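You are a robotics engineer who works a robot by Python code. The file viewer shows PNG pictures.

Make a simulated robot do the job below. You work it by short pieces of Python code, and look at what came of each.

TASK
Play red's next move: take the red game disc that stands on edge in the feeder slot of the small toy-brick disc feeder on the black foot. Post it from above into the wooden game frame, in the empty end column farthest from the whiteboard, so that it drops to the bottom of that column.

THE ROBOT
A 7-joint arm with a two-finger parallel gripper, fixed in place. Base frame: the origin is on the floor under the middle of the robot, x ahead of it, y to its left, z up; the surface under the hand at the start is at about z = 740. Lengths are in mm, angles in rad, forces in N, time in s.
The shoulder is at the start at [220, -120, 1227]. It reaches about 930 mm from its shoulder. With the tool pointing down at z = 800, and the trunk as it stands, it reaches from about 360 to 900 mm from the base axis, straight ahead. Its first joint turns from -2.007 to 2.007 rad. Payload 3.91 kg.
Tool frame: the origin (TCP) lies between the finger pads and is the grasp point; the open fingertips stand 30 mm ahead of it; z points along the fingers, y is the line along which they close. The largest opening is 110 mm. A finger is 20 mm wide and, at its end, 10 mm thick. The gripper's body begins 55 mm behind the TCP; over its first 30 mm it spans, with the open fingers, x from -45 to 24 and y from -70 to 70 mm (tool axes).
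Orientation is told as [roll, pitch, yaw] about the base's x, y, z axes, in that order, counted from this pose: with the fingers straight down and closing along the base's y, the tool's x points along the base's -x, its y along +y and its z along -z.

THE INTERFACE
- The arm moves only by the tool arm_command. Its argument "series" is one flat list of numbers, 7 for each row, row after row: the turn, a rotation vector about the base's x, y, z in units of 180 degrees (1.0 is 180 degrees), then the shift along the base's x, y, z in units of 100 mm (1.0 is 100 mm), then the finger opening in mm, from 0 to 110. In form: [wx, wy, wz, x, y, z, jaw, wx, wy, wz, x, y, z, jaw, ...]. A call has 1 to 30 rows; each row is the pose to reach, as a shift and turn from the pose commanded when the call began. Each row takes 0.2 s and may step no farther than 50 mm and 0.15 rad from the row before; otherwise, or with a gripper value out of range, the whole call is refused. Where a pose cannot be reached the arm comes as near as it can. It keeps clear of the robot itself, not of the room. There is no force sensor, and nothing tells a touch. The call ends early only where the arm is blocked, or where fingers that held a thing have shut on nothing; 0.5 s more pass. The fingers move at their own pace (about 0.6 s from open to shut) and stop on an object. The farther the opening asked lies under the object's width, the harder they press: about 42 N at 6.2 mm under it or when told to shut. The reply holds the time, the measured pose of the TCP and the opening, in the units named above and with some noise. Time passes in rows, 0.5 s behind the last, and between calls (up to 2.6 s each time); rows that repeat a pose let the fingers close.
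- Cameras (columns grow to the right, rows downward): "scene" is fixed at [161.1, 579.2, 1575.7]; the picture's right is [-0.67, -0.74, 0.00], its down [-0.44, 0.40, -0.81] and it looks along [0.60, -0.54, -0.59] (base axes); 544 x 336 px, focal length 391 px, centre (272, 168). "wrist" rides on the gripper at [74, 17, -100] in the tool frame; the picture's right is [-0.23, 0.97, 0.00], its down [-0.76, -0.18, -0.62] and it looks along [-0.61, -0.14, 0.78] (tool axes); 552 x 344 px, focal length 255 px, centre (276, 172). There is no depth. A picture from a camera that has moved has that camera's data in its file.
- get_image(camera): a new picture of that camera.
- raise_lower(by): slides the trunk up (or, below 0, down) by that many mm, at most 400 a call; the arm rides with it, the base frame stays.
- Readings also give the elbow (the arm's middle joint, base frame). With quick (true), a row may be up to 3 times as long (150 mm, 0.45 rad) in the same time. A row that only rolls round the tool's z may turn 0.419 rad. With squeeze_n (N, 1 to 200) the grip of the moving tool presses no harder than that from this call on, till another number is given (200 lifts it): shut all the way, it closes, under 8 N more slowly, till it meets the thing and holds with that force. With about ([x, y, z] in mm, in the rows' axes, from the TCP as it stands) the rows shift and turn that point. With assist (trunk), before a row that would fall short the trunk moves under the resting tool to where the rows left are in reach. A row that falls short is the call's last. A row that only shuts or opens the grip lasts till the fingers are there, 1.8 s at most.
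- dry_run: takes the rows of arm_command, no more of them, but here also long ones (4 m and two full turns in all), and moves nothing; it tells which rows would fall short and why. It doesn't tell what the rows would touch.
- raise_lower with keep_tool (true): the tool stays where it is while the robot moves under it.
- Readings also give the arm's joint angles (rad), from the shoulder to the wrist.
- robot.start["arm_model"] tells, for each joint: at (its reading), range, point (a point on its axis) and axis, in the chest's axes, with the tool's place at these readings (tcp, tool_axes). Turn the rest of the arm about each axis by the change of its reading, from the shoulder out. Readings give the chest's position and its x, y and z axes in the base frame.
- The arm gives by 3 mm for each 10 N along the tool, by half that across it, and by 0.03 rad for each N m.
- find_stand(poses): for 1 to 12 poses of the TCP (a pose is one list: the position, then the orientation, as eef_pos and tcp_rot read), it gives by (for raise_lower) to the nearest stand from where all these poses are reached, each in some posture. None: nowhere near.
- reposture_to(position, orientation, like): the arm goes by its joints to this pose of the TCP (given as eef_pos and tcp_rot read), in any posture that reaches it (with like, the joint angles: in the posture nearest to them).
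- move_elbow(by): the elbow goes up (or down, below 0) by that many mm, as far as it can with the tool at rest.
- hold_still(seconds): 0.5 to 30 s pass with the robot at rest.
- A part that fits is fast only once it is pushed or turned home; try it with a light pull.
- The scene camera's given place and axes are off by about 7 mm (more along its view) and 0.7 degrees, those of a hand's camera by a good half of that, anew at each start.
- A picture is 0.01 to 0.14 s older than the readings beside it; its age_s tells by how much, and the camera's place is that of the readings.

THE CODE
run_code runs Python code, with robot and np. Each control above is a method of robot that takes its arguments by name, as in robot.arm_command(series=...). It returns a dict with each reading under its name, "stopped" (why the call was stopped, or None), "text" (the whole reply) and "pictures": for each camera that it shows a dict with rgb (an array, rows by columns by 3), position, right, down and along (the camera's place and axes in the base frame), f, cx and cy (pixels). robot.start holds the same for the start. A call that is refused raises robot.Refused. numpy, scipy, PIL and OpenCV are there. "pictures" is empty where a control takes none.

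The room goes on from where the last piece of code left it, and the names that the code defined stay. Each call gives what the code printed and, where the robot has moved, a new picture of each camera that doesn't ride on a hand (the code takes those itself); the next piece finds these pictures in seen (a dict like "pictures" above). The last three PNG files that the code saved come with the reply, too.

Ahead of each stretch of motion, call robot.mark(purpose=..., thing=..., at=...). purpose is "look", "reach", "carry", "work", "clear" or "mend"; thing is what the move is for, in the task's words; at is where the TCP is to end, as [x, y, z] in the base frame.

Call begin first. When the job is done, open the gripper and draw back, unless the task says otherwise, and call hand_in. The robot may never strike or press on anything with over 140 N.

Request:
begin()

```text
The code runs in /workdir/runs/start0.
t: 0.0
eef_pos: [526.2, 109.0, 1216.1]
tcp_rot: [0.0, 0.0, 0.0]
opening: 109.8
joint angles: [-0.316, 0.152, 0.354, 2.089, -0.066, 0.913, 0.709]
elbow: [307.1, -80.0, 1599.0]
trunk travel left (down, up): [-802.0, 188.0]
chest position: [221.6, -0.4, 1226.4]
chest axes: [[1.0, -0.0002, -0.0007], [0.0002, 1.0, 0.0002], [0.0007, -0.0002, 1.0]]
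at 0 s; pictures: scene
```

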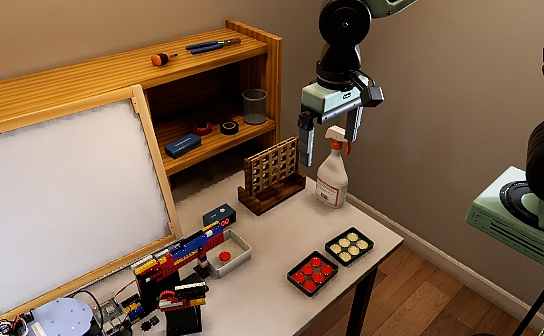

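```python
from PIL import Image
import json
print({k:(v if k not in ('pictures',) else list(v.keys())) for k,v in robot.start.items()})
s=robot.get_image(camera='scene'); w=robot.get_image(camera='wrist')
S=s['pictures']['scene']; W0=w['pictures']['wrist']
for p in (S,W0): print({k:v for k,v in p.items() if k!='rgb'})
def save(p,name,k=3,box=None):
    im=Image.fromarray(np.asarray(p['rgb']).astype(np.uint8))
    if box: im=im.crop(box)
    im=im.resize((im.width*k,im.height*k),Image.BICUBIC); im.save(name)
save(S,'s.png'); save(W0,'w.png')
```

```text
{'stopped': None, 'text': 't: 0.0\neef_pos: [526.2, 109.0, 1216.1]\ntcp_rot: [0.0, 0.0, 0.0]\nopening: 109.8\njoint angles: [-0.316, 0.152, 0.354, 2.089, -0.066, 0.913, 0.709]\nelbow: [307.1, -80.0, 1599.0]\ntrunk travel left (down, up): [-802.0, 188.0]\nchest position: [221.6, -0.4, 1226.4]\nchest axes: [[1.0, -0.0002, -0.0007], [0.0002, 1.0, 0.0002], [0.0007, -0.0002, 1.0]]', 't': 0.0, 'eef_pos': [526.2, 109.0, 1216.1], 'tcp_rot': [0.0, 0.0, 0.0], 'opening': 109.8, 'joint angles': [-0.316, 0.152, 0.354, 2.089, -0.066, 0.913, 0.709], 'elbow': [307.1, -80.0, 1599.0], 'trunk travel left (down, up)': [-802.0, 188.0], 'chest position': [221.6, -0.4, 1226.4], 'chest axes': [[1.0, -0.0002, -0.0007], [0.0002, 1.0, 0.0002], [0.0007, -0.0002, 1.0]], 'pictures': ['scene', 'wrist'], 'arm_model': {'at': [-0.31678, 0.15115, 0.35517, 2.08881, -0.06685, 0.91211, 0.70913], 'range': [[-1.95477, 1.95477], [-0.31416, 2.70526], [-2.56563, 2.56563], [0.03491, 2.56563], [-2.86234, 2.86234], [-2.00713, 2.00713], [-3.00197, 3.00197]], 'point': [[-0.8, -119.7, -99.6], [-0.9, -119.7, 0.4], [15.4, -114.3, 113.6], [82.8, -78.2, 372.3], [167.1, -9.3, 336.1], [305.3, 109.1, 195.3], [305.4, 109.1, 125.3]], 'axis': [[0.0007, -0.0002, -1.0], [-0.3114, 0.9503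, -0.0005], [0.1423, 0.0471, 0.9887], [-0.6187, 0.784, 0.0517], [0.6008, 0.5145, -0.6119], [-0.6511, 0.759, -0.0011], [0.0009, -0.0007, -1.0]], 'slides': [False, False, False, False, False, False, False], 'tcp': [305.5, 109.0, -9.7], 'tool_axes': [[-1.0, 0.0001, -0.0009], [0.0001, 1.0, -0.0007], [0.0009, -0.0007, -1.0]]}}
{'position': array([ 161.1,  579.2, 1575.7]), 'right': array([-0.6704, -0.742 ,  0.    ]), 'down': array([-0.438 ,  0.3958, -0.8072]), 'along': array([ 0.5989, -0.5411, -0.5903]), 'f': 391.3, 'cx': 272.0, 'cy': 168.0, 'age_s': 0.064}
{'position': array([ 453.7,  125.8, 1316.6]), 'right': array([2.271e-01, 9.739e-01, 5.000e-04]), 'down': array([ 0.7613, -0.1778,  0.6236]), 'along': array([ 0.6073, -0.1412, -0.7818]), 'f': 254.7, 'cx': 276.0, 'cy': 172.0, 'age_s': 0.084}
at 0 s; pictures: s.png, w.png
```

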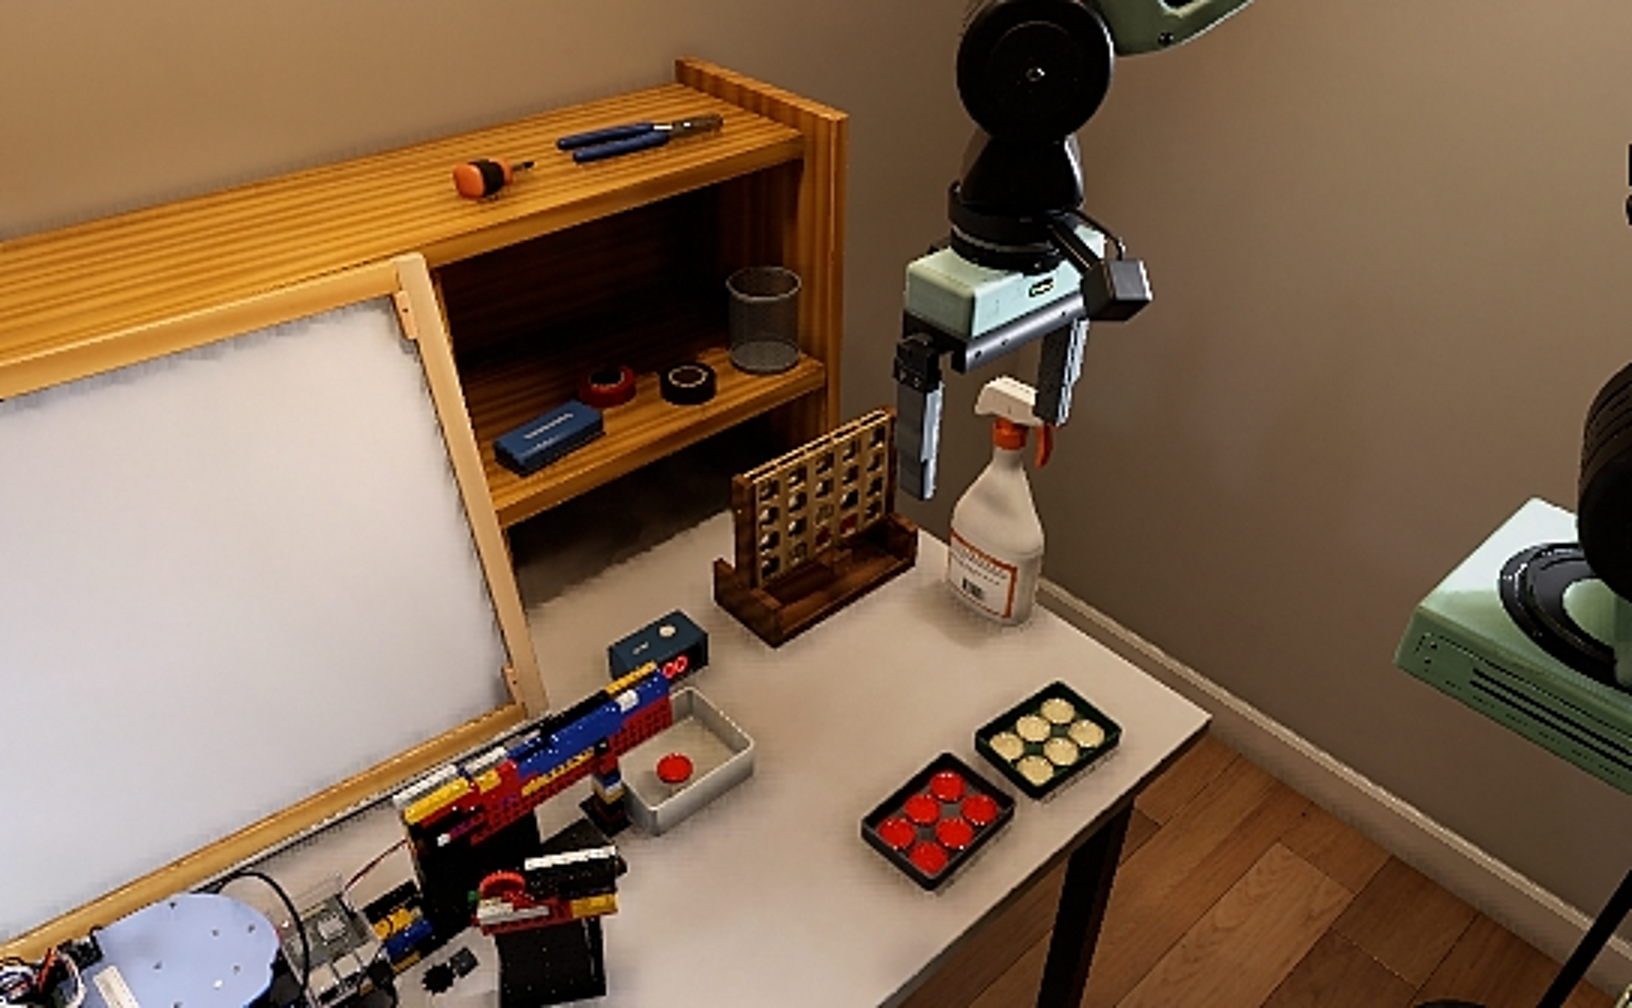

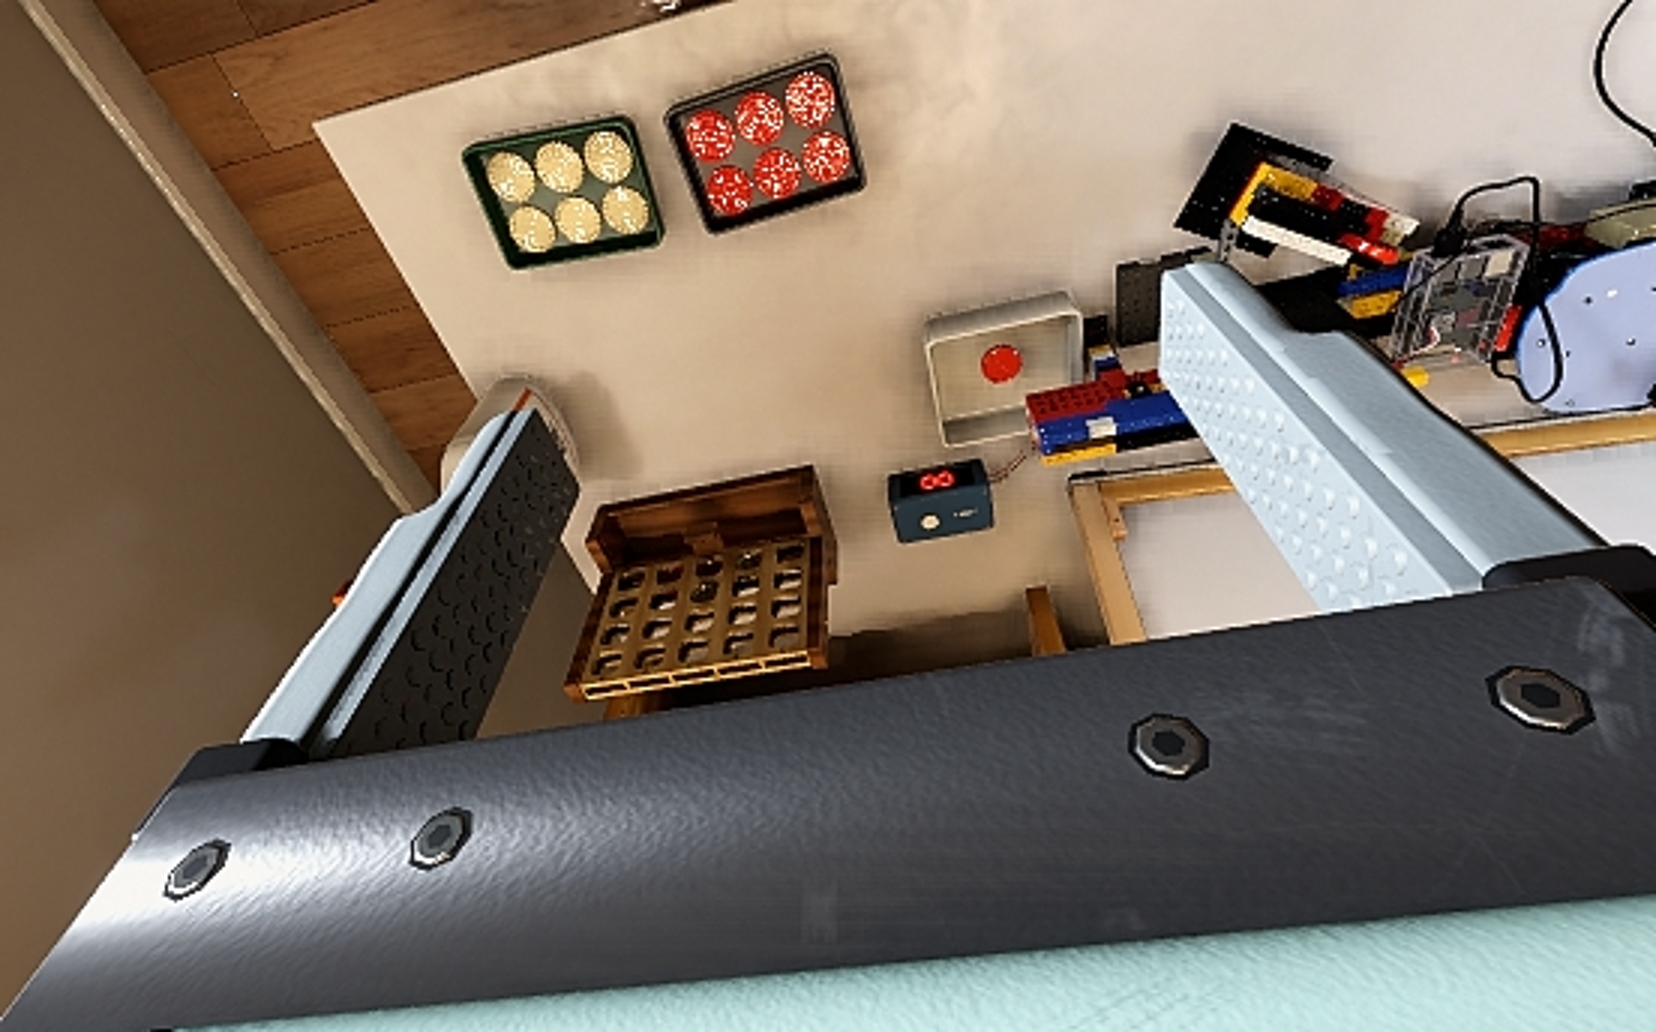

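```python
def avg(cam,n=6):
    ps=[robot.get_image(camera=cam) for _ in range(n)]
    p=dict(ps[0]['pictures'][cam])
    p['rgb']=np.mean([np.asarray(q['pictures'][cam]['rgb'],float) for q in ps],0)
    for k in ('position','right','down','along'):
        p[k]=np.mean([q['pictures'][cam][k] for q in ps],0)
    return p
S=avg('scene'); W0=avg('wrist')
from PIL import ImageDraw
def zoom(p,box,k=10,gam=0.8,pts=None,grid=10):
    a=(255*(np.clip(np.asarray(p['rgb'],float),0,255)/255)**gam).astype(np.uint8)
    im=Image.fromarray(a).crop(box); im=im.resize((im.width*k,im.height*k),Image.BICUBIC)
    d=ImageDraw.Draw(im)
    for x in range((box[0]//grid+1)*grid,box[2],grid):
        X=(x-box[0])*k; d.line([X,0,X,8],fill=(0,255,255)); d.text((X+2,8),str(x),fill=(0,255,255))
        for y in range((box[1]//grid+1)*grid,box[3],grid):
            Y=(y-box[1])*k; d.ellipse([X-1,Y-1,X+1,Y+1],fill=(0,255,255))
    for y in range((box[1]//grid+1)*grid,box[3],grid):
        Y=(y-box[1])*k; d.line([0,Y,8,Y],fill=(0,255,255)); d.text((10,Y-4),str(y),fill=(0,255,255))
    if pts is not None:
        for u,v in pts:
            X=(u-box[0])*k;Y=(v-box[1])*k; d.ellipse([X-1.5,Y-1.5,X+1.5,Y+1.5],fill=(0,255,0))
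    return im
def cat(ims):
    o=Image.new('RGB',(sum(i.width for i in ims),max(i.height for i in ims)));x=0
    for i in ims:o.paste(i,(x,0));x+=i.width
    return o
cat([zoom(S,(145,270,220,336)),zoom(W0,(390,35,480,105))]).save('a.png')
cat([zoom(S,(232,125,312,220)),zoom(W0,(180,150,285,245),k=9)]).save('b.png')
```

```text
at 0 s; pictures: a.png, b.png
```

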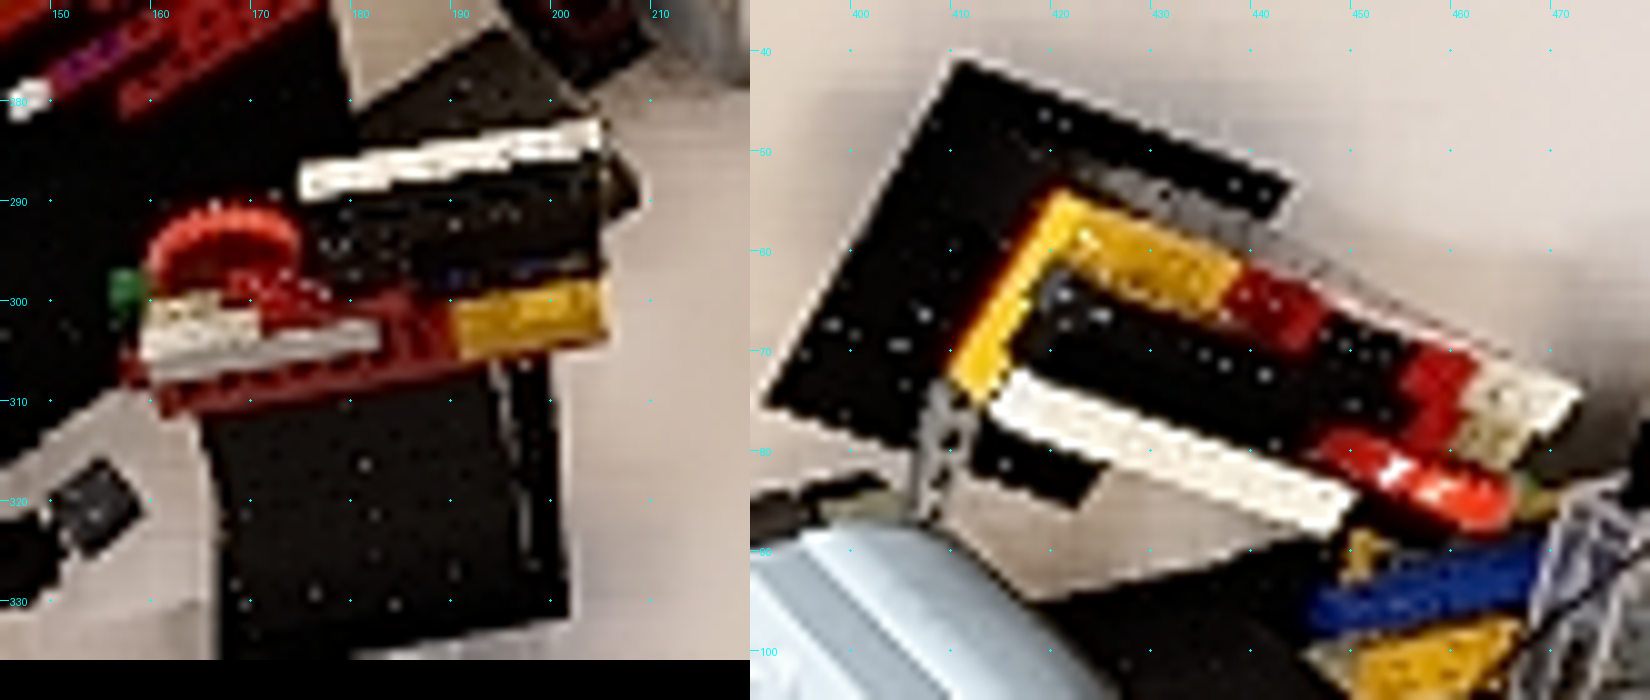

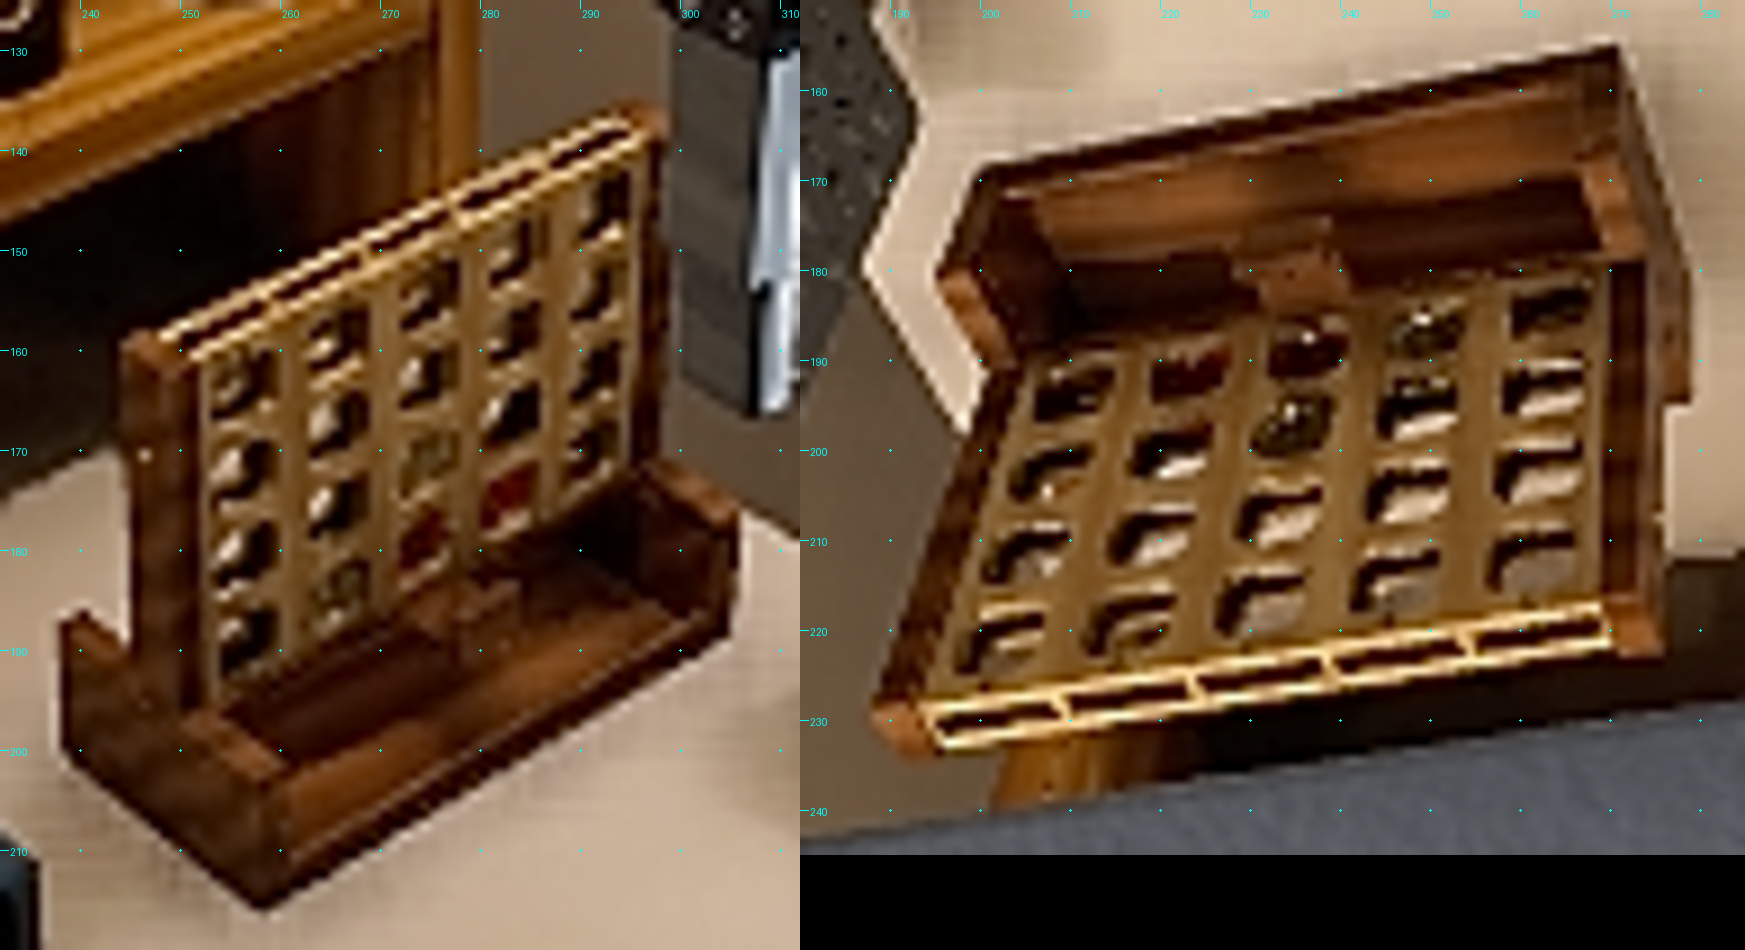

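```python
np.set_printoptions(precision=2,suppress=True,linewidth=150)
def ray(p,uv):
    d=np.array(p['along'])+np.array(p['right'])*(uv[0]-p['cx'])/p['f']+np.array(p['down'])*(uv[1]-p['cy'])/p['f']
    return np.array(p['position'],float),d/np.linalg.norm(d)
def proj(p,X):
    d=np.asarray(X,float)-p['position']; z=d@p['along']
    return np.stack([p['cx']+p['f']*(d@p['right'])/z,p['cy']+p['f']*(d@p['down'])/z],-1)
def tri(*obs):
    A=np.zeros((3,3));b=np.zeros(3)
    for p,uv in obs:
        o,d=ray(p,uv);M=np.eye(3)-np.outer(d,d);A+=M;b+=M@o
    X=np.linalg.solve(A,b)
    return X,[proj(p,X)-np.array(uv) for p,uv in obs]
def onz(p,uv,z):
    o,d=ray(p,uv);return o+d*(z-o[2])/d[2]
pairs={'white_end_disc':((175.2,288),(449.3,86)),'white_far':((205,283.5),(415.5,74.5)),'disc top':((167.5,291.5),(457.5,84.3)),
'green':((157.5,298),(467.5,83)),'whitecorner':((159.3,306),(473,74.5)),'yellowcorner':((205.7,302),(421,55)),
'div0':((249.5,160),(269.5,219.3)),'div1':((259,155.2),(254.3,221.6)),'div2':((268.5,150.6),(238.8,223.8)),'div3':((277.5,146.2),(223.8,226.2)),'div4':((286.3,141.8),(209.2,228.5)),'div5':((295,137.5),(194.5,230.7)),
'basecorner':((258.3,216),(270.7,155)),'tablecorner':((403.7,239.3),(104.3,41)),'discinbowl':((224.7,256),(333.7,121.3)),'button':((222.7,210.5),(310,174))}
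for k,(a,b) in pairs.items(): print(k,*tri((S,a),(W0,b)))
```

```text
white_end_disc [679.32 383.12 881.03] [array([1.2 , 1.27]), array([0.82, 1.94])]
white_far [649.32 327.4  875.24] [array([1.73, 1.55]), array([1.21, 2.65])]
disc top [682.43 398.86 878.47] [array([1.75, 1.83]), array([1.19, 2.79])]
green [688.13 420.55 870.47] [array([1.77, 1.88]), array([1.18, 2.8 ])]
whitecorner [673.27 426.89 867.69] [array([1.02, 1.09]), array([0.67, 1.62])]
yellowcorner [627.06 344.22 850.11] [array([1.58, 1.32]), array([1.08, 2.3 ])]
div0 [886.66  10.01 930.05] [array([0.19, 0.37]), array([0.09, 0.51])]
div1 [886.76 -26.09 929.97] [array([0.21, 0.42]), array([0.09, 0.58])]
div2 [887.43 -63.91 928.81] [array([0.23, 0.43]), array([0.09, 0.61])]
div3 [ 889.01 -101.77  927.34] [array([0.2 , 0.38]), array([0.07, 0.54])]
div4 [ 888.45 -138.19  927.9 ] [array([0.2 , 0.37]), array([0.07, 0.53])]
div5 [ 887.99 -175.54  928.1 ] [array([0.21, 0.38]), array([0.07, 0.56])]
basecorner [833.43  24.45 755.68] [array([0.81, 0.75]), array([0.55, 1.09])]
tablecorner [ 489.3  -235.84  744.8 ] [array([ 1.76, -0.41]), array([2.92, 1.05])]
discinbowl [768.42 197.39 762.82] [array([1.16, 1.06]), array([0.76, 1.55])]
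button [883.61 117.79 801.6 ] [array([0.53, 0.69]), array([0.32, 0.9 ])]
at 0 s; pictures: none, as the robot has not moved
```

```python
from scipy.spatial.transform import Rotation as Rot
R0=np.diag([-1.,1,-1])
def Rtool(rpy): return Rot.from_euler('xyz',rpy).as_matrix()@R0
print(robot.find_stand(poses=[[682,399,890,0,0,1.08],[682,399,980,0,0,1.08],[888,-157,970,0,0,1.58],[888,-157,1040,0,0,1.58]])['text'])
c0=np.array([526.2,109,1216.1])
def row(P,yaw,jaw): return [0,0,yaw/np.pi,*((np.array(P)-c0)/100),jaw]
print(robot.dry_run(series=row([682,399,980],1.08,40)+row([682,399,890],1.08,40)+row([682,399,980],1.08,40)+row([760,150,1050],1.3,40)+row([888,-157,1030],1.58,40)+row([888,-157,965],1.58,40))['text'])
pts=[c0+R0@np.array([x,y,z]) for x in(-10,10) for y in(-55,55) for z in (30,15,0,-20)]
cat([zoom(W0,(100,110,220,250),k=6,pts=proj(W0,pts)),zoom(W0,(370,70,520,210),k=6,pts=proj(W0,pts))]).save('a.png')
print(s.keys()); print(w['text'])
# shelf, bottle
print(onz(W0,(345,197),740), onz(S,(277,150),740))
```

```text
by: None
every row is in reach
dict_keys(['stopped', 'text', 'taken', 'pictures'])
taken
[1048.78  209.98  740.  ] [1083.39 -280.1   740.  ]
at 0 s; pictures: scene, a.png
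```

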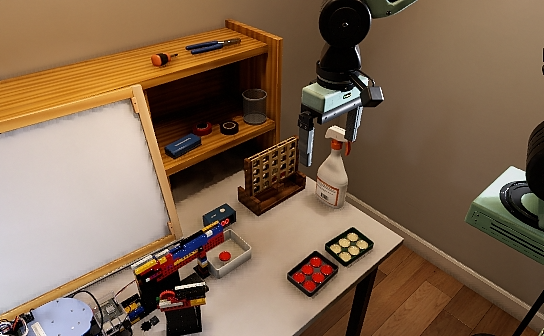

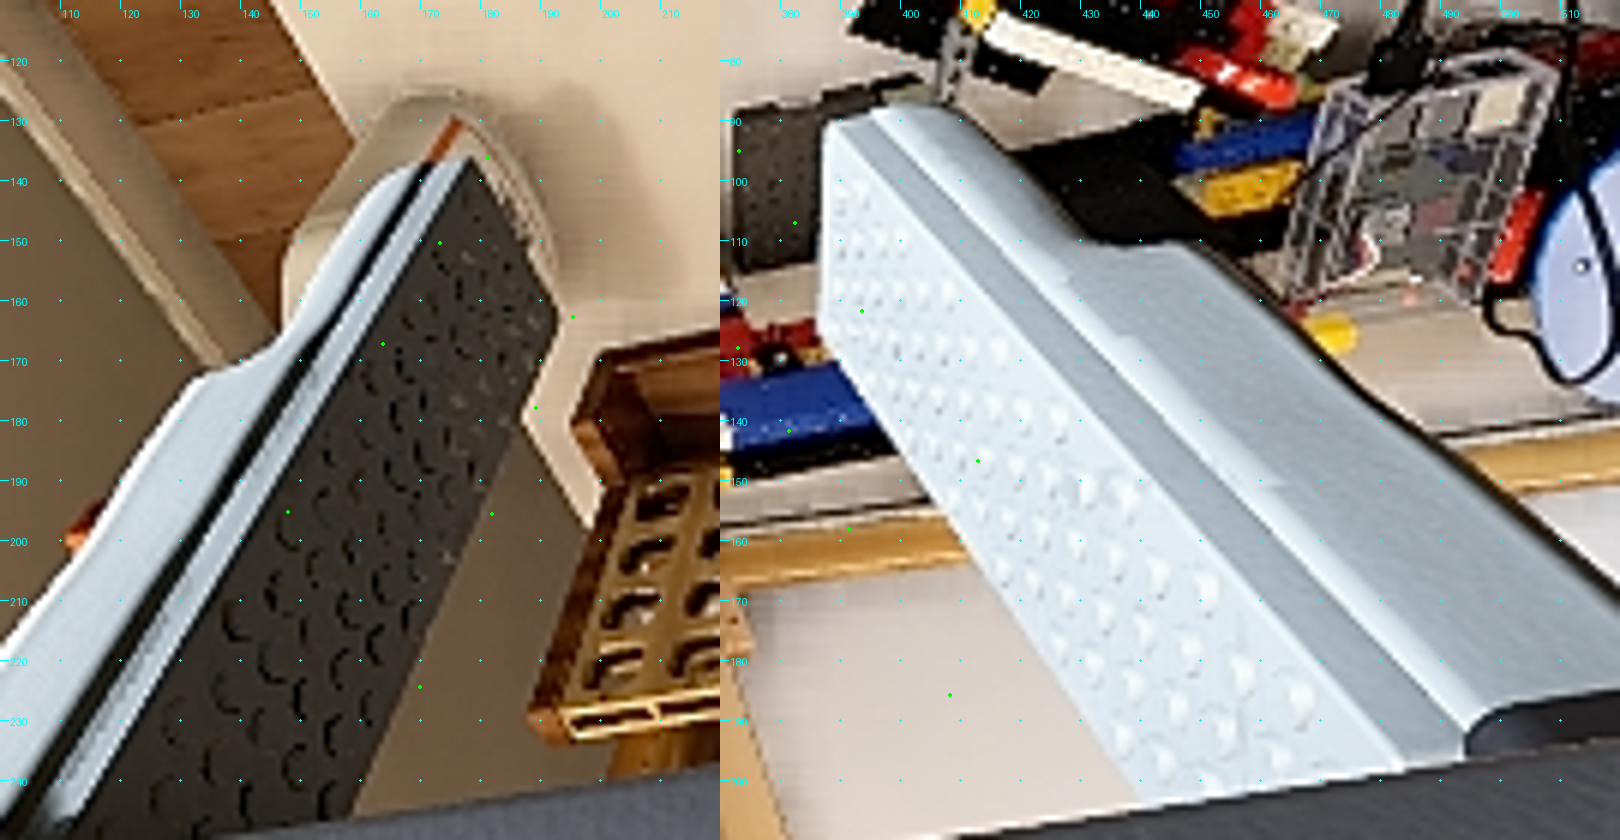

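```python
for P in [[682,399,890,0,0,1.08],[682,399,940,0,0,1.08],[682,399,980,0,0,1.08],[888,-157,970,0,0,1.58],[888,-157,1040,0,0,1.58],[690,410,890,0,0,1.08],[700,420,890,0,0,1.08],[670,380,890,0,0,1.08],[650,350,890,0,0,1.08]]:
    print(P,robot.find_stand(poses=[P])['text'],'|',robot.dry_run(series=row(P[:3],P[5],40))['text'])
```

```text
[682, 399, 890, 0, 0, 1.08] by: None | every row is in reach
[682, 399, 940, 0, 0, 1.08] by: None | every row is in reach
[682, 399, 980, 0, 0, 1.08] by: None | every row is in reach
[888, -157, 970, 0, 0, 1.58] by: 0.0 | every row is in reach
[888, -157, 1040, 0, 0, 1.58] by: 0.0 | every row is in reach
[690, 410, 890, 0, 0, 1.08] by: None | every row is in reach
[700, 420, 890, 0, 0, 1.08] by: None | would fall short: row 1 (row 1: the arm is stretched; short by 12.0 mm and 0.017 rad; the last pose is in reach with the trunk moved by -100.0 mm; with assist the robot looks for a place from which the rows are in reach)
[670, 380, 890, 0, 0, 1.08] by: -100.0 | every row is in reach
[650, 350, 890, 0, 0, 1.08] by: -100.0 | every row is in reach
at 0 s; pictures: scene
```

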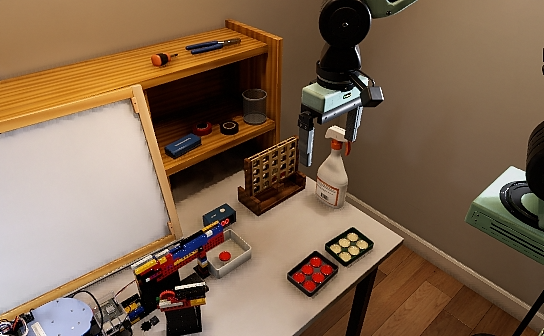

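```python
print(tri((S,(209.3,233.3)),(W0,(366.7,142.3))))
robot.mark(purpose='reach',thing='red game disc in the feeder slot',at=[682,399,893])
r=robot.raise_lower(by=-100); print(r['text'])
W0['tcp']=c0.copy(); W0['rpy']=np.zeros(3)
def shot(r,n=5):
    p=avg('wrist',n); p['tcp']=np.array(r['eef_pos']); p['rpy']=np.array(r['tcp_rot']); p['open']=r['opening']; return p
W1=shot(r); save(W1,'w.png'); S1=avg('scene')
```

```text
(array([759.32, 240.85, 886.22]), [array([0.81, 0.97]), array([0.56, 1.42])])
t: 1.8
eef_pos: [527.1, 108.7, 1116.7]
tcp_rot: [0.0, 0.002, 0.0]
opening: 109.8
joint angles: [-0.323, 0.15, 0.347, 2.087, -0.065, 0.915, 0.707]
elbow: [305.1, -82.2, 1501.1]
trunk travel left (down, up): [-702.0, 288.0]
chest position: [220.6, -0.5, 1125.6]
chest axes: [[1.0, 0.0, -0.0007], [0.0, 1.0, 0.0002], [0.0007, -0.0002, 1.0]]
at 2 s; pictures: scene, w.png
```

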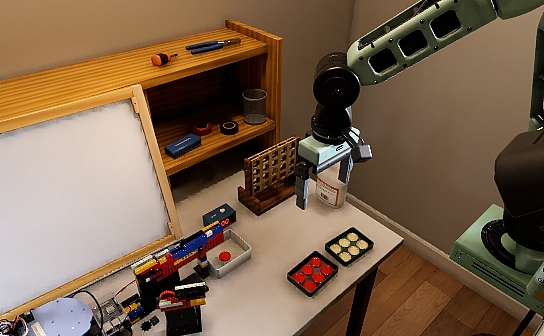

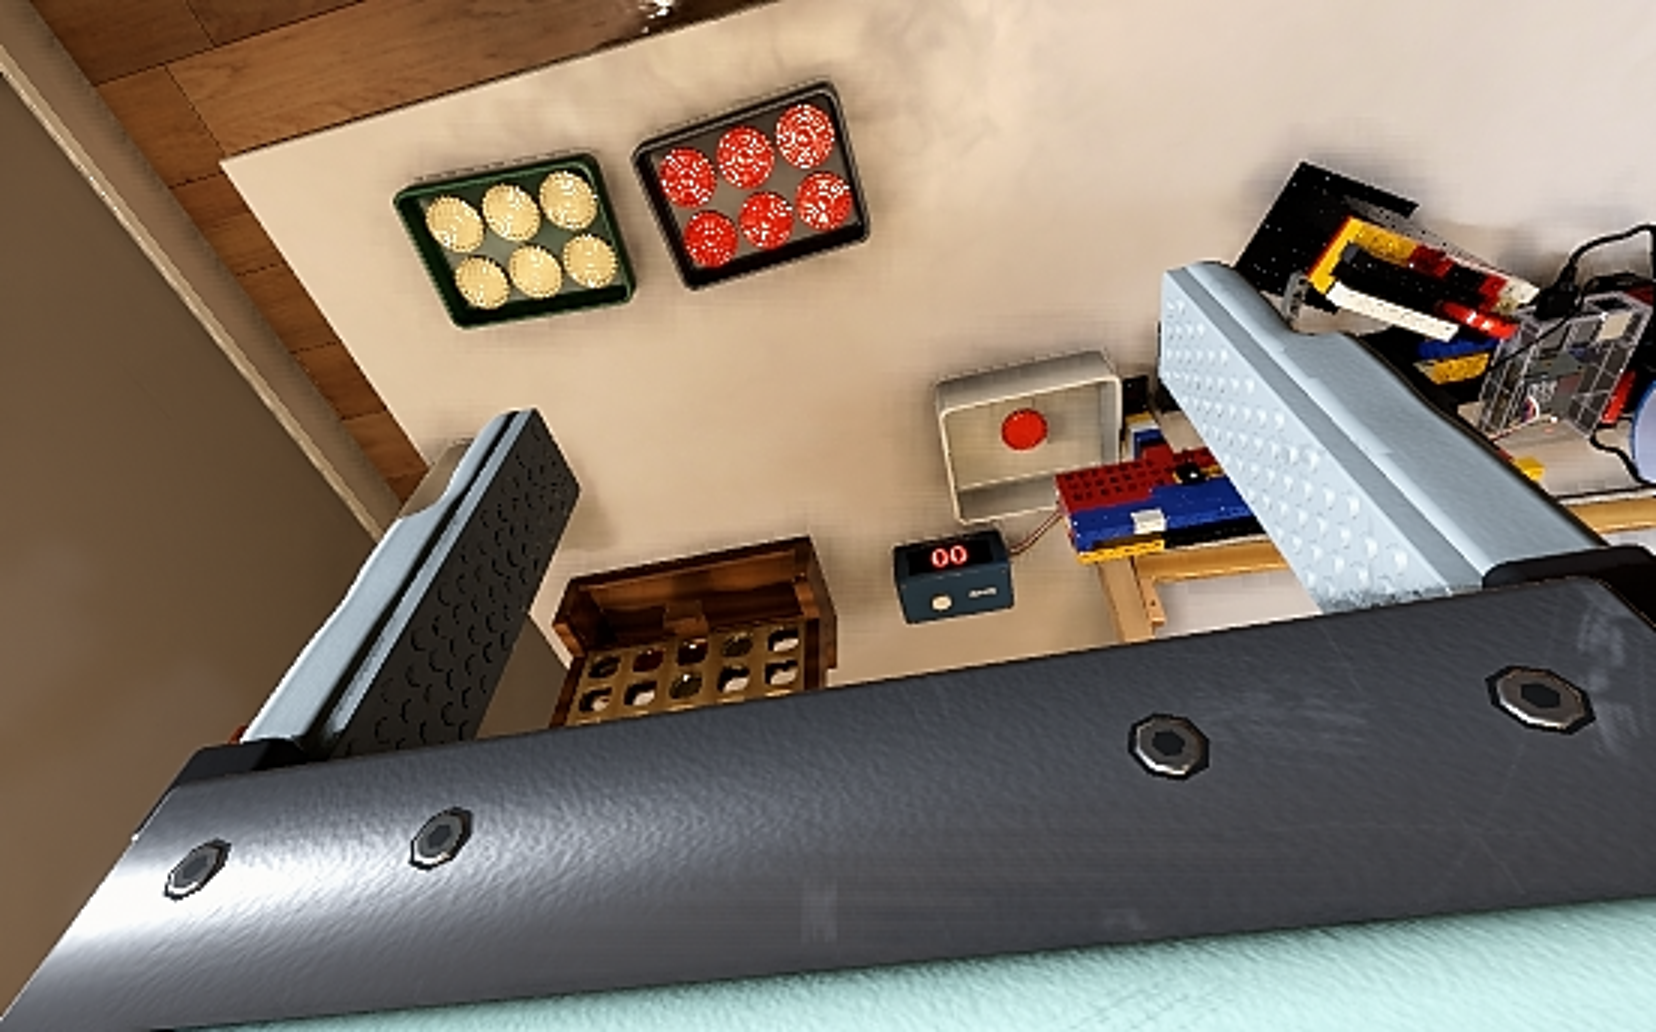

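```python
from scipy.interpolate import PchipInterpolator
cmd={'p':np.array([526.2,109,1116.1]),'R':Rot.identity(),'jaw':110.}
def plan(wps,rpy=None,jaw=None,n=None,vmax=42,wmax=0.13):
    pts=np.vstack([cmd['p']]+[np.array(w,float) for w in wps])
    R1=cmd['R'] if rpy is None else Rot.from_euler('xyz',rpy)
    j1=cmd['jaw'] if jaw is None else jaw
    rv=(R1*cmd['R'].inv()).as_rotvec()
    d=np.r_[0,np.cumsum(np.linalg.norm(np.diff(pts,axis=0),axis=1)+1e-6)]
    f=PchipInterpolator(d/d[-1],pts)
    if n is None: n=int(np.ceil(max(2,1.5*d[-1]/vmax,1.5*np.linalg.norm(rv)/wmax)))
    ser=[]
    for i in range(1,n+1):
        t=i/n; u=3*t*t-2*t**3
        ser+=[*(rv*u/np.pi),*((f(u)-cmd['p'])/100),cmd['jaw']+(j1-cmd['jaw'])*u]
    return [float(x) for x in ser],{'p':pts[-1],'R':R1,'jaw':j1}
def go(*a,extra={},**k):
    ser,new=plan(*a,**k)
    r=robot.arm_command(series=ser,**extra); cmd.update(new); print(r['stopped'],r['text']); return r
ser,_=plan([[680,396,975]],[0,0,1.08],36)
d=robot.dry_run(series=ser); print(len(ser)//7,d['text'])
if 'every row' in d['text']:
    r=go([[680,396,975]],[0,0,1.08],36)
    W2=shot(r); save(W2,'w.png'); S2=avg('scene')
```

```text
13 every row is in reach
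None t: 5.4
eef_pos: [679.5, 397.0, 975.4]
tcp_rot: [0.001, -0.004, 1.075]
opening: 37.7
joint angles: [-0.675, 1.145, 0.463, 0.808, -0.44, 1.257, -0.054]
elbow: [490.0, 119.5, 1249.8]
joints allow a turn about the tool's z of: [3.316, -3.142]
trunk travel left (down, up): [-702.0, 288.0]
chest position: [220.7, 0.1, 1126.5]
chest axes: [[1.0, 0.0, -0.0011], [0.0, 1.0, -0.0002], [0.0011, 0.0002, 1.0]]
at 5 s; pictures: scene, w.png
```

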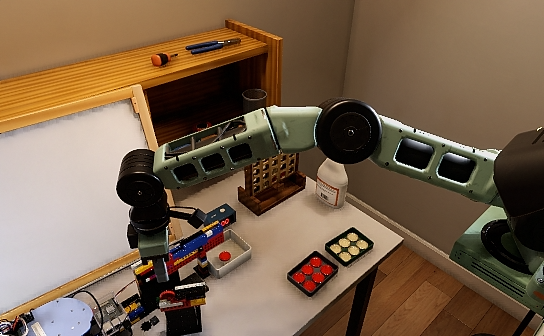

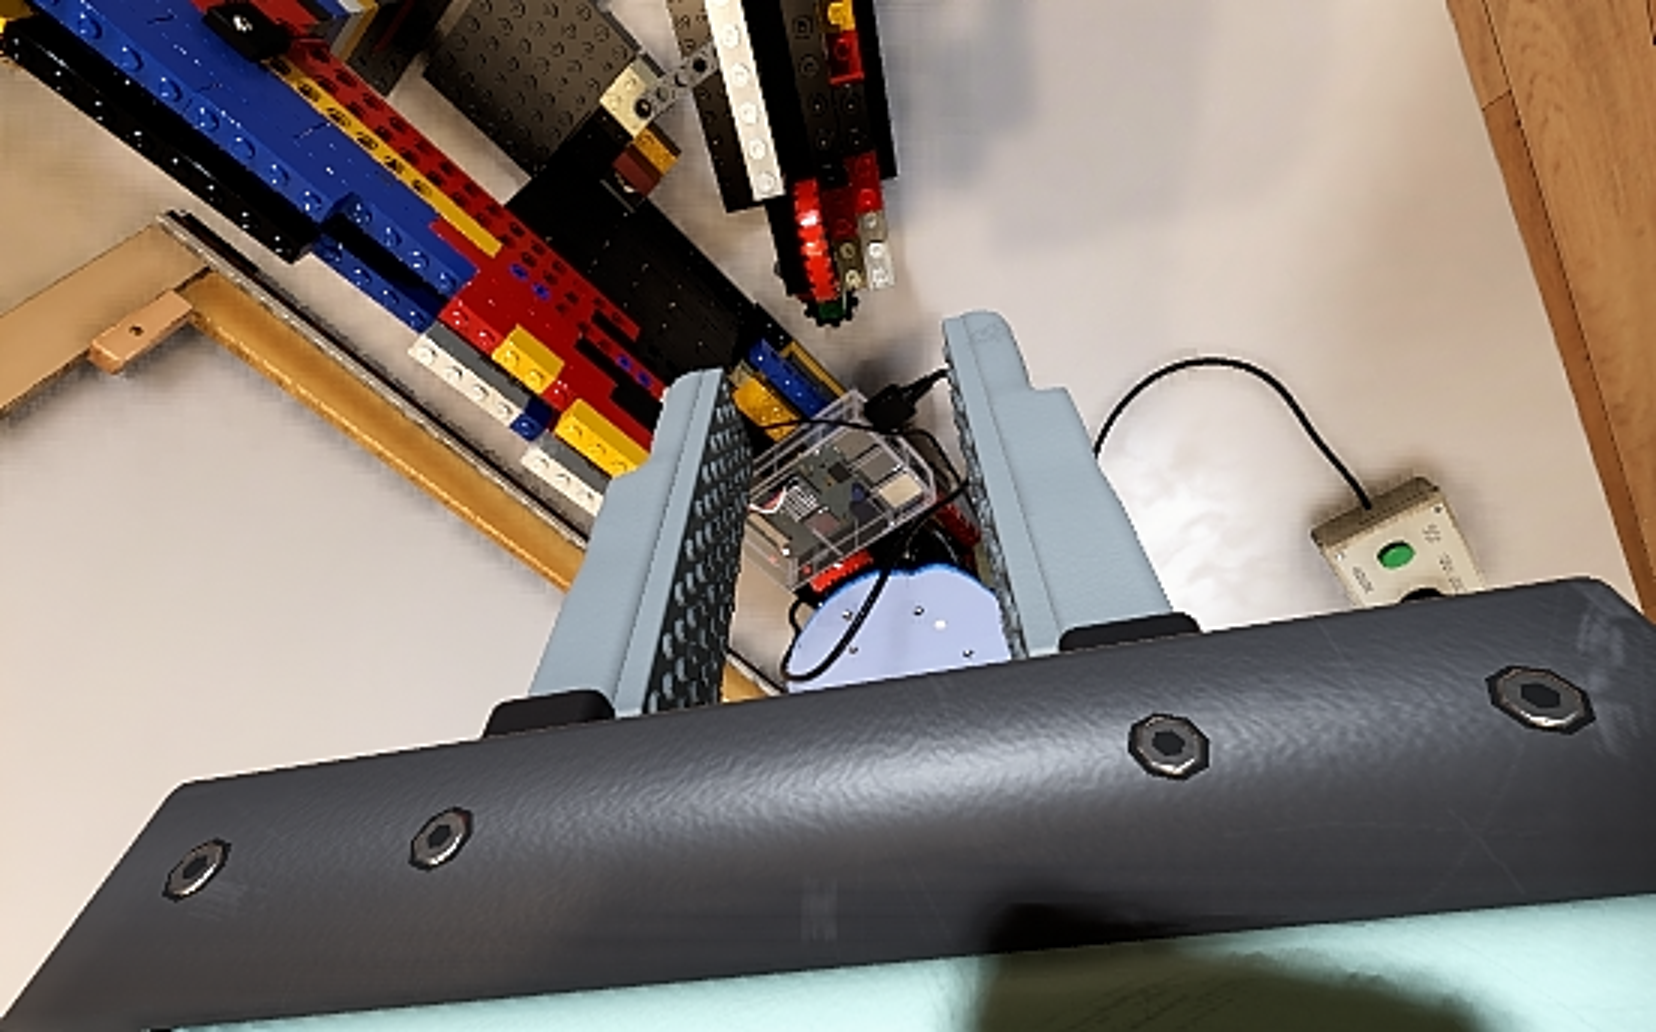

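```python
cat([zoom(W2,(220,0,330,120),k=9,gam=0.6),zoom(W1,(425,55,520,125),k=9)]).save('a.png')
cat([zoom(W2,(205,90,365,245),k=7)]).save('b.png')
cat([zoom(S2,(125,215,220,336),k=9,gam=0.6)]).save('c.png')
for p in (W0,W1,W2):
    Rt=Rtool(p['rpy']); print(Rt.T@(p['position']-p['tcp']),np.round(Rt.T@p['right'],4).tolist(),np.round(Rt.T@p['along'],4).tolist())
for i in range(3):
    q=robot.get_image(camera='wrist')['pictures']['wrist'];print(q['position'],q['along'].tolist())
```

```text
[  72.5   16.8 -100.5] [-0.2271, 0.9739, -0.0005] [-0.6073, -0.1412, 0.7818]
[ 74.    16.7  -99.45] [-0.2279, 0.9736, -0.0002] [-0.6087, -0.1424, 0.7807]
[  73.65   17.   -101.78] [-0.2266, 0.9741, -0.001] [-0.6071, -0.1404, 0.7821]
[ 629.4  339.9 1076.9] [0.4131, 0.4703, -0.7798]
[ 629.4  339.9 1076.9] [0.4131, 0.4703, -0.7798]
[ 629.4  339.9 1076.9] [0.4131, 0.4703, -0.7798]
at 5 s; pictures: a.png, b.png, c.png
```

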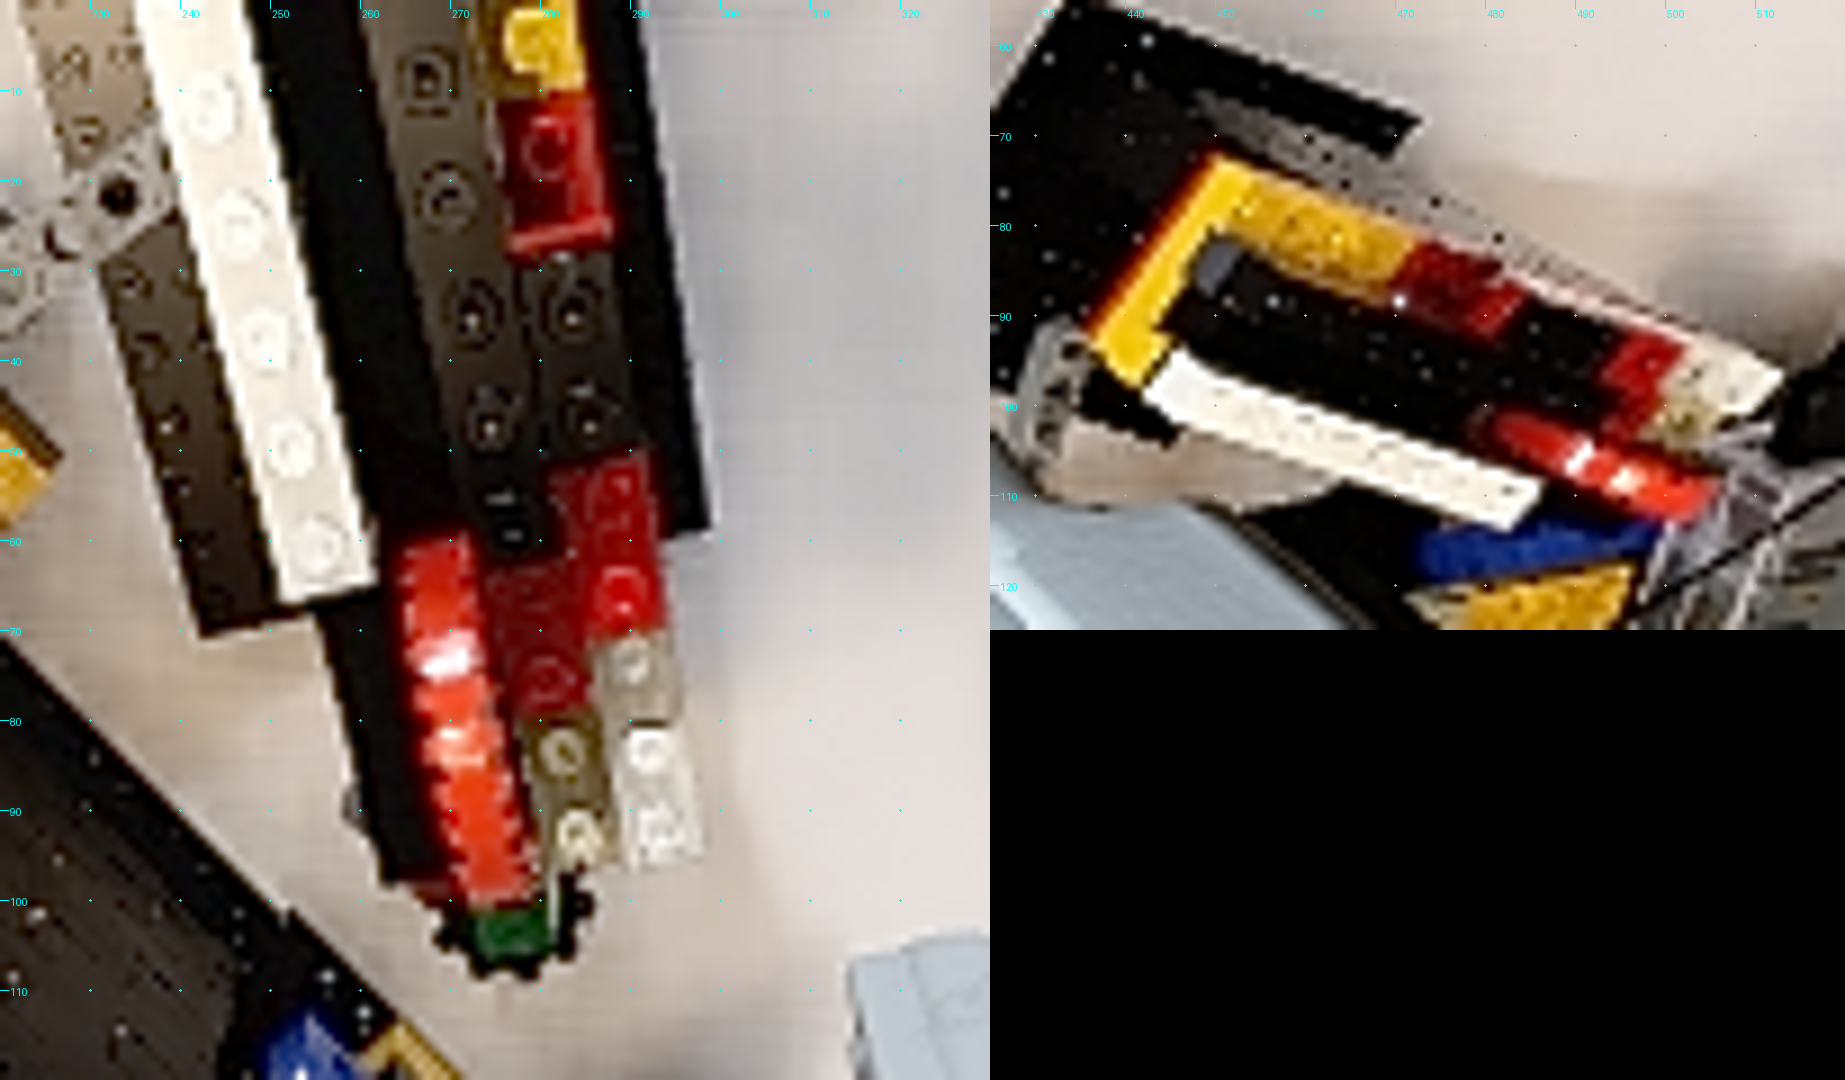

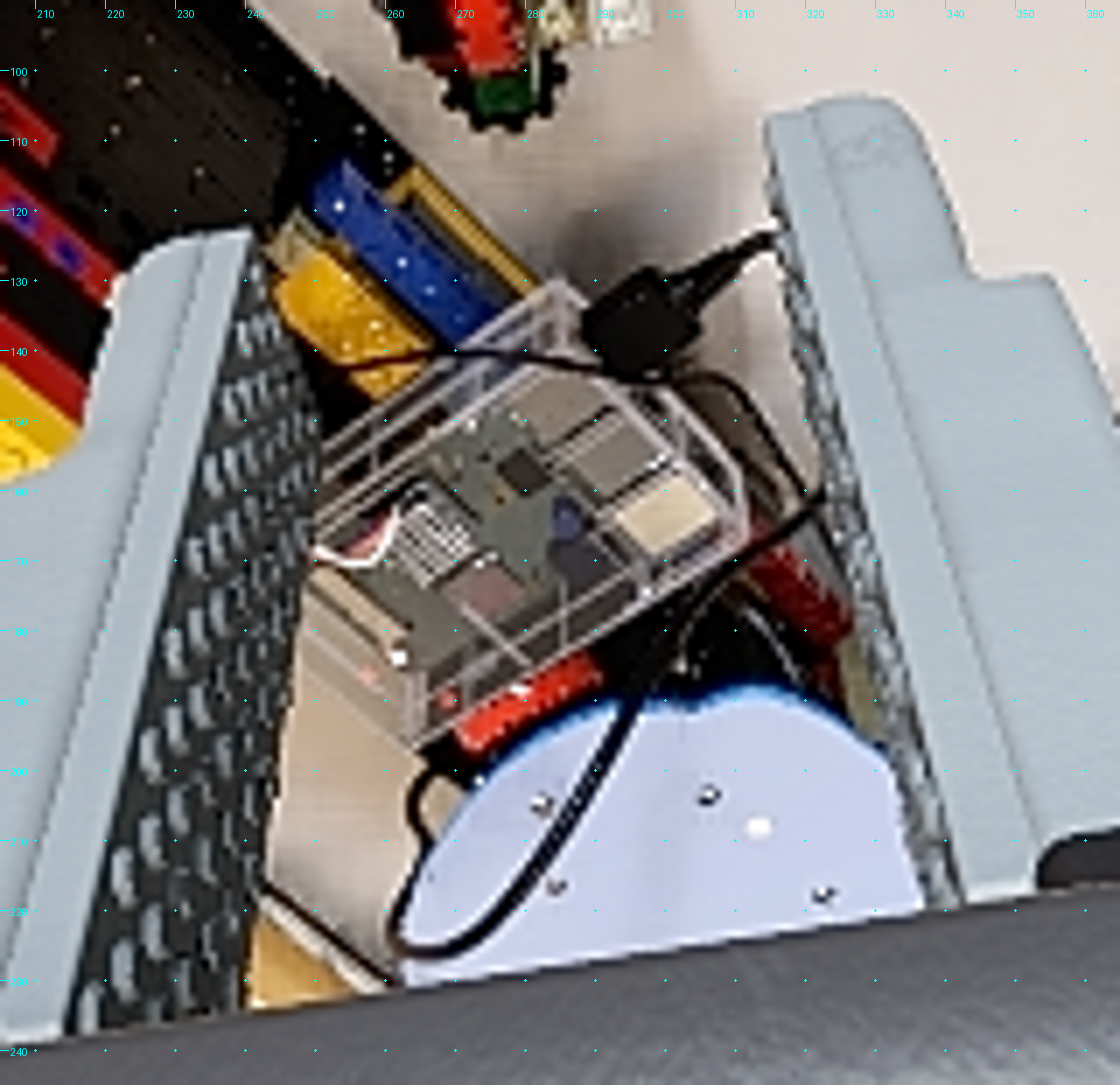

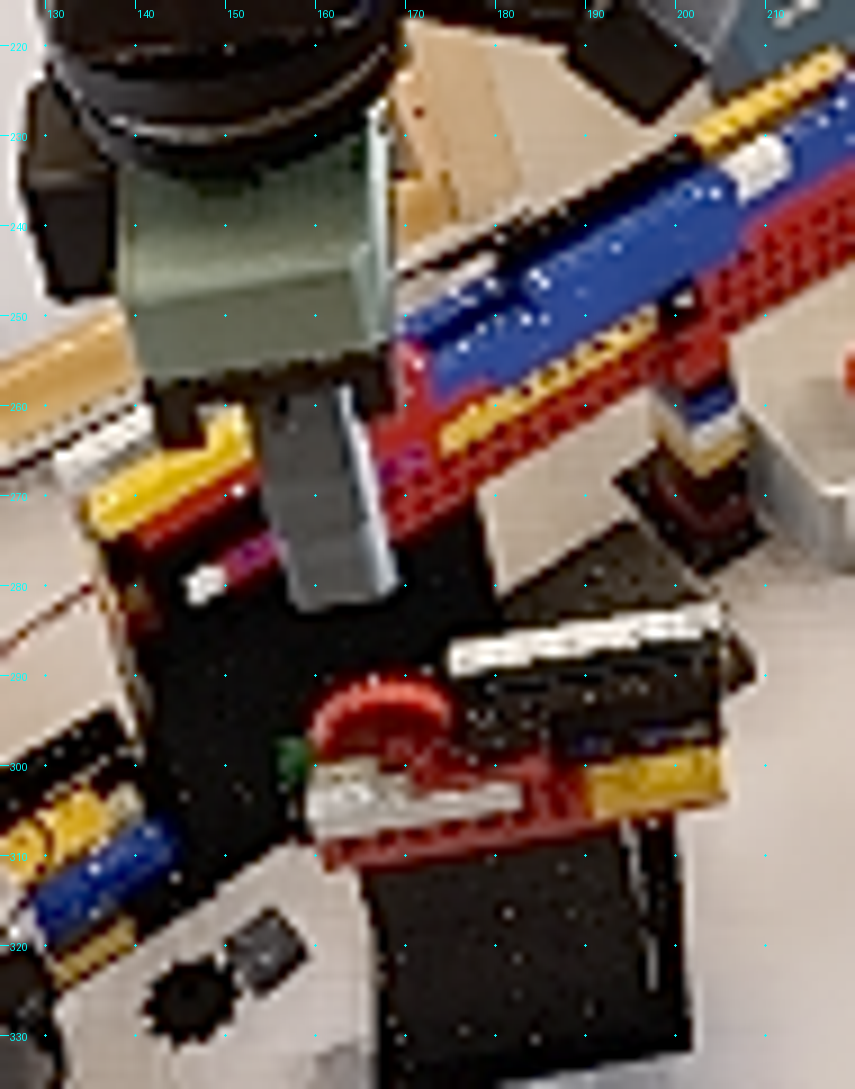

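```python
zoom(W0,(290,40,552,220),k=7,gam=0.7).save('a.png')
zoom(W1,(290,40,552,220),k=7,gam=0.7).save('b.png')
zoom(S,(0,190,262,336),k=7,gam=0.7).save('c.png')
```

```text
at 5 s; pictures: a.png, b.png, c.png
```

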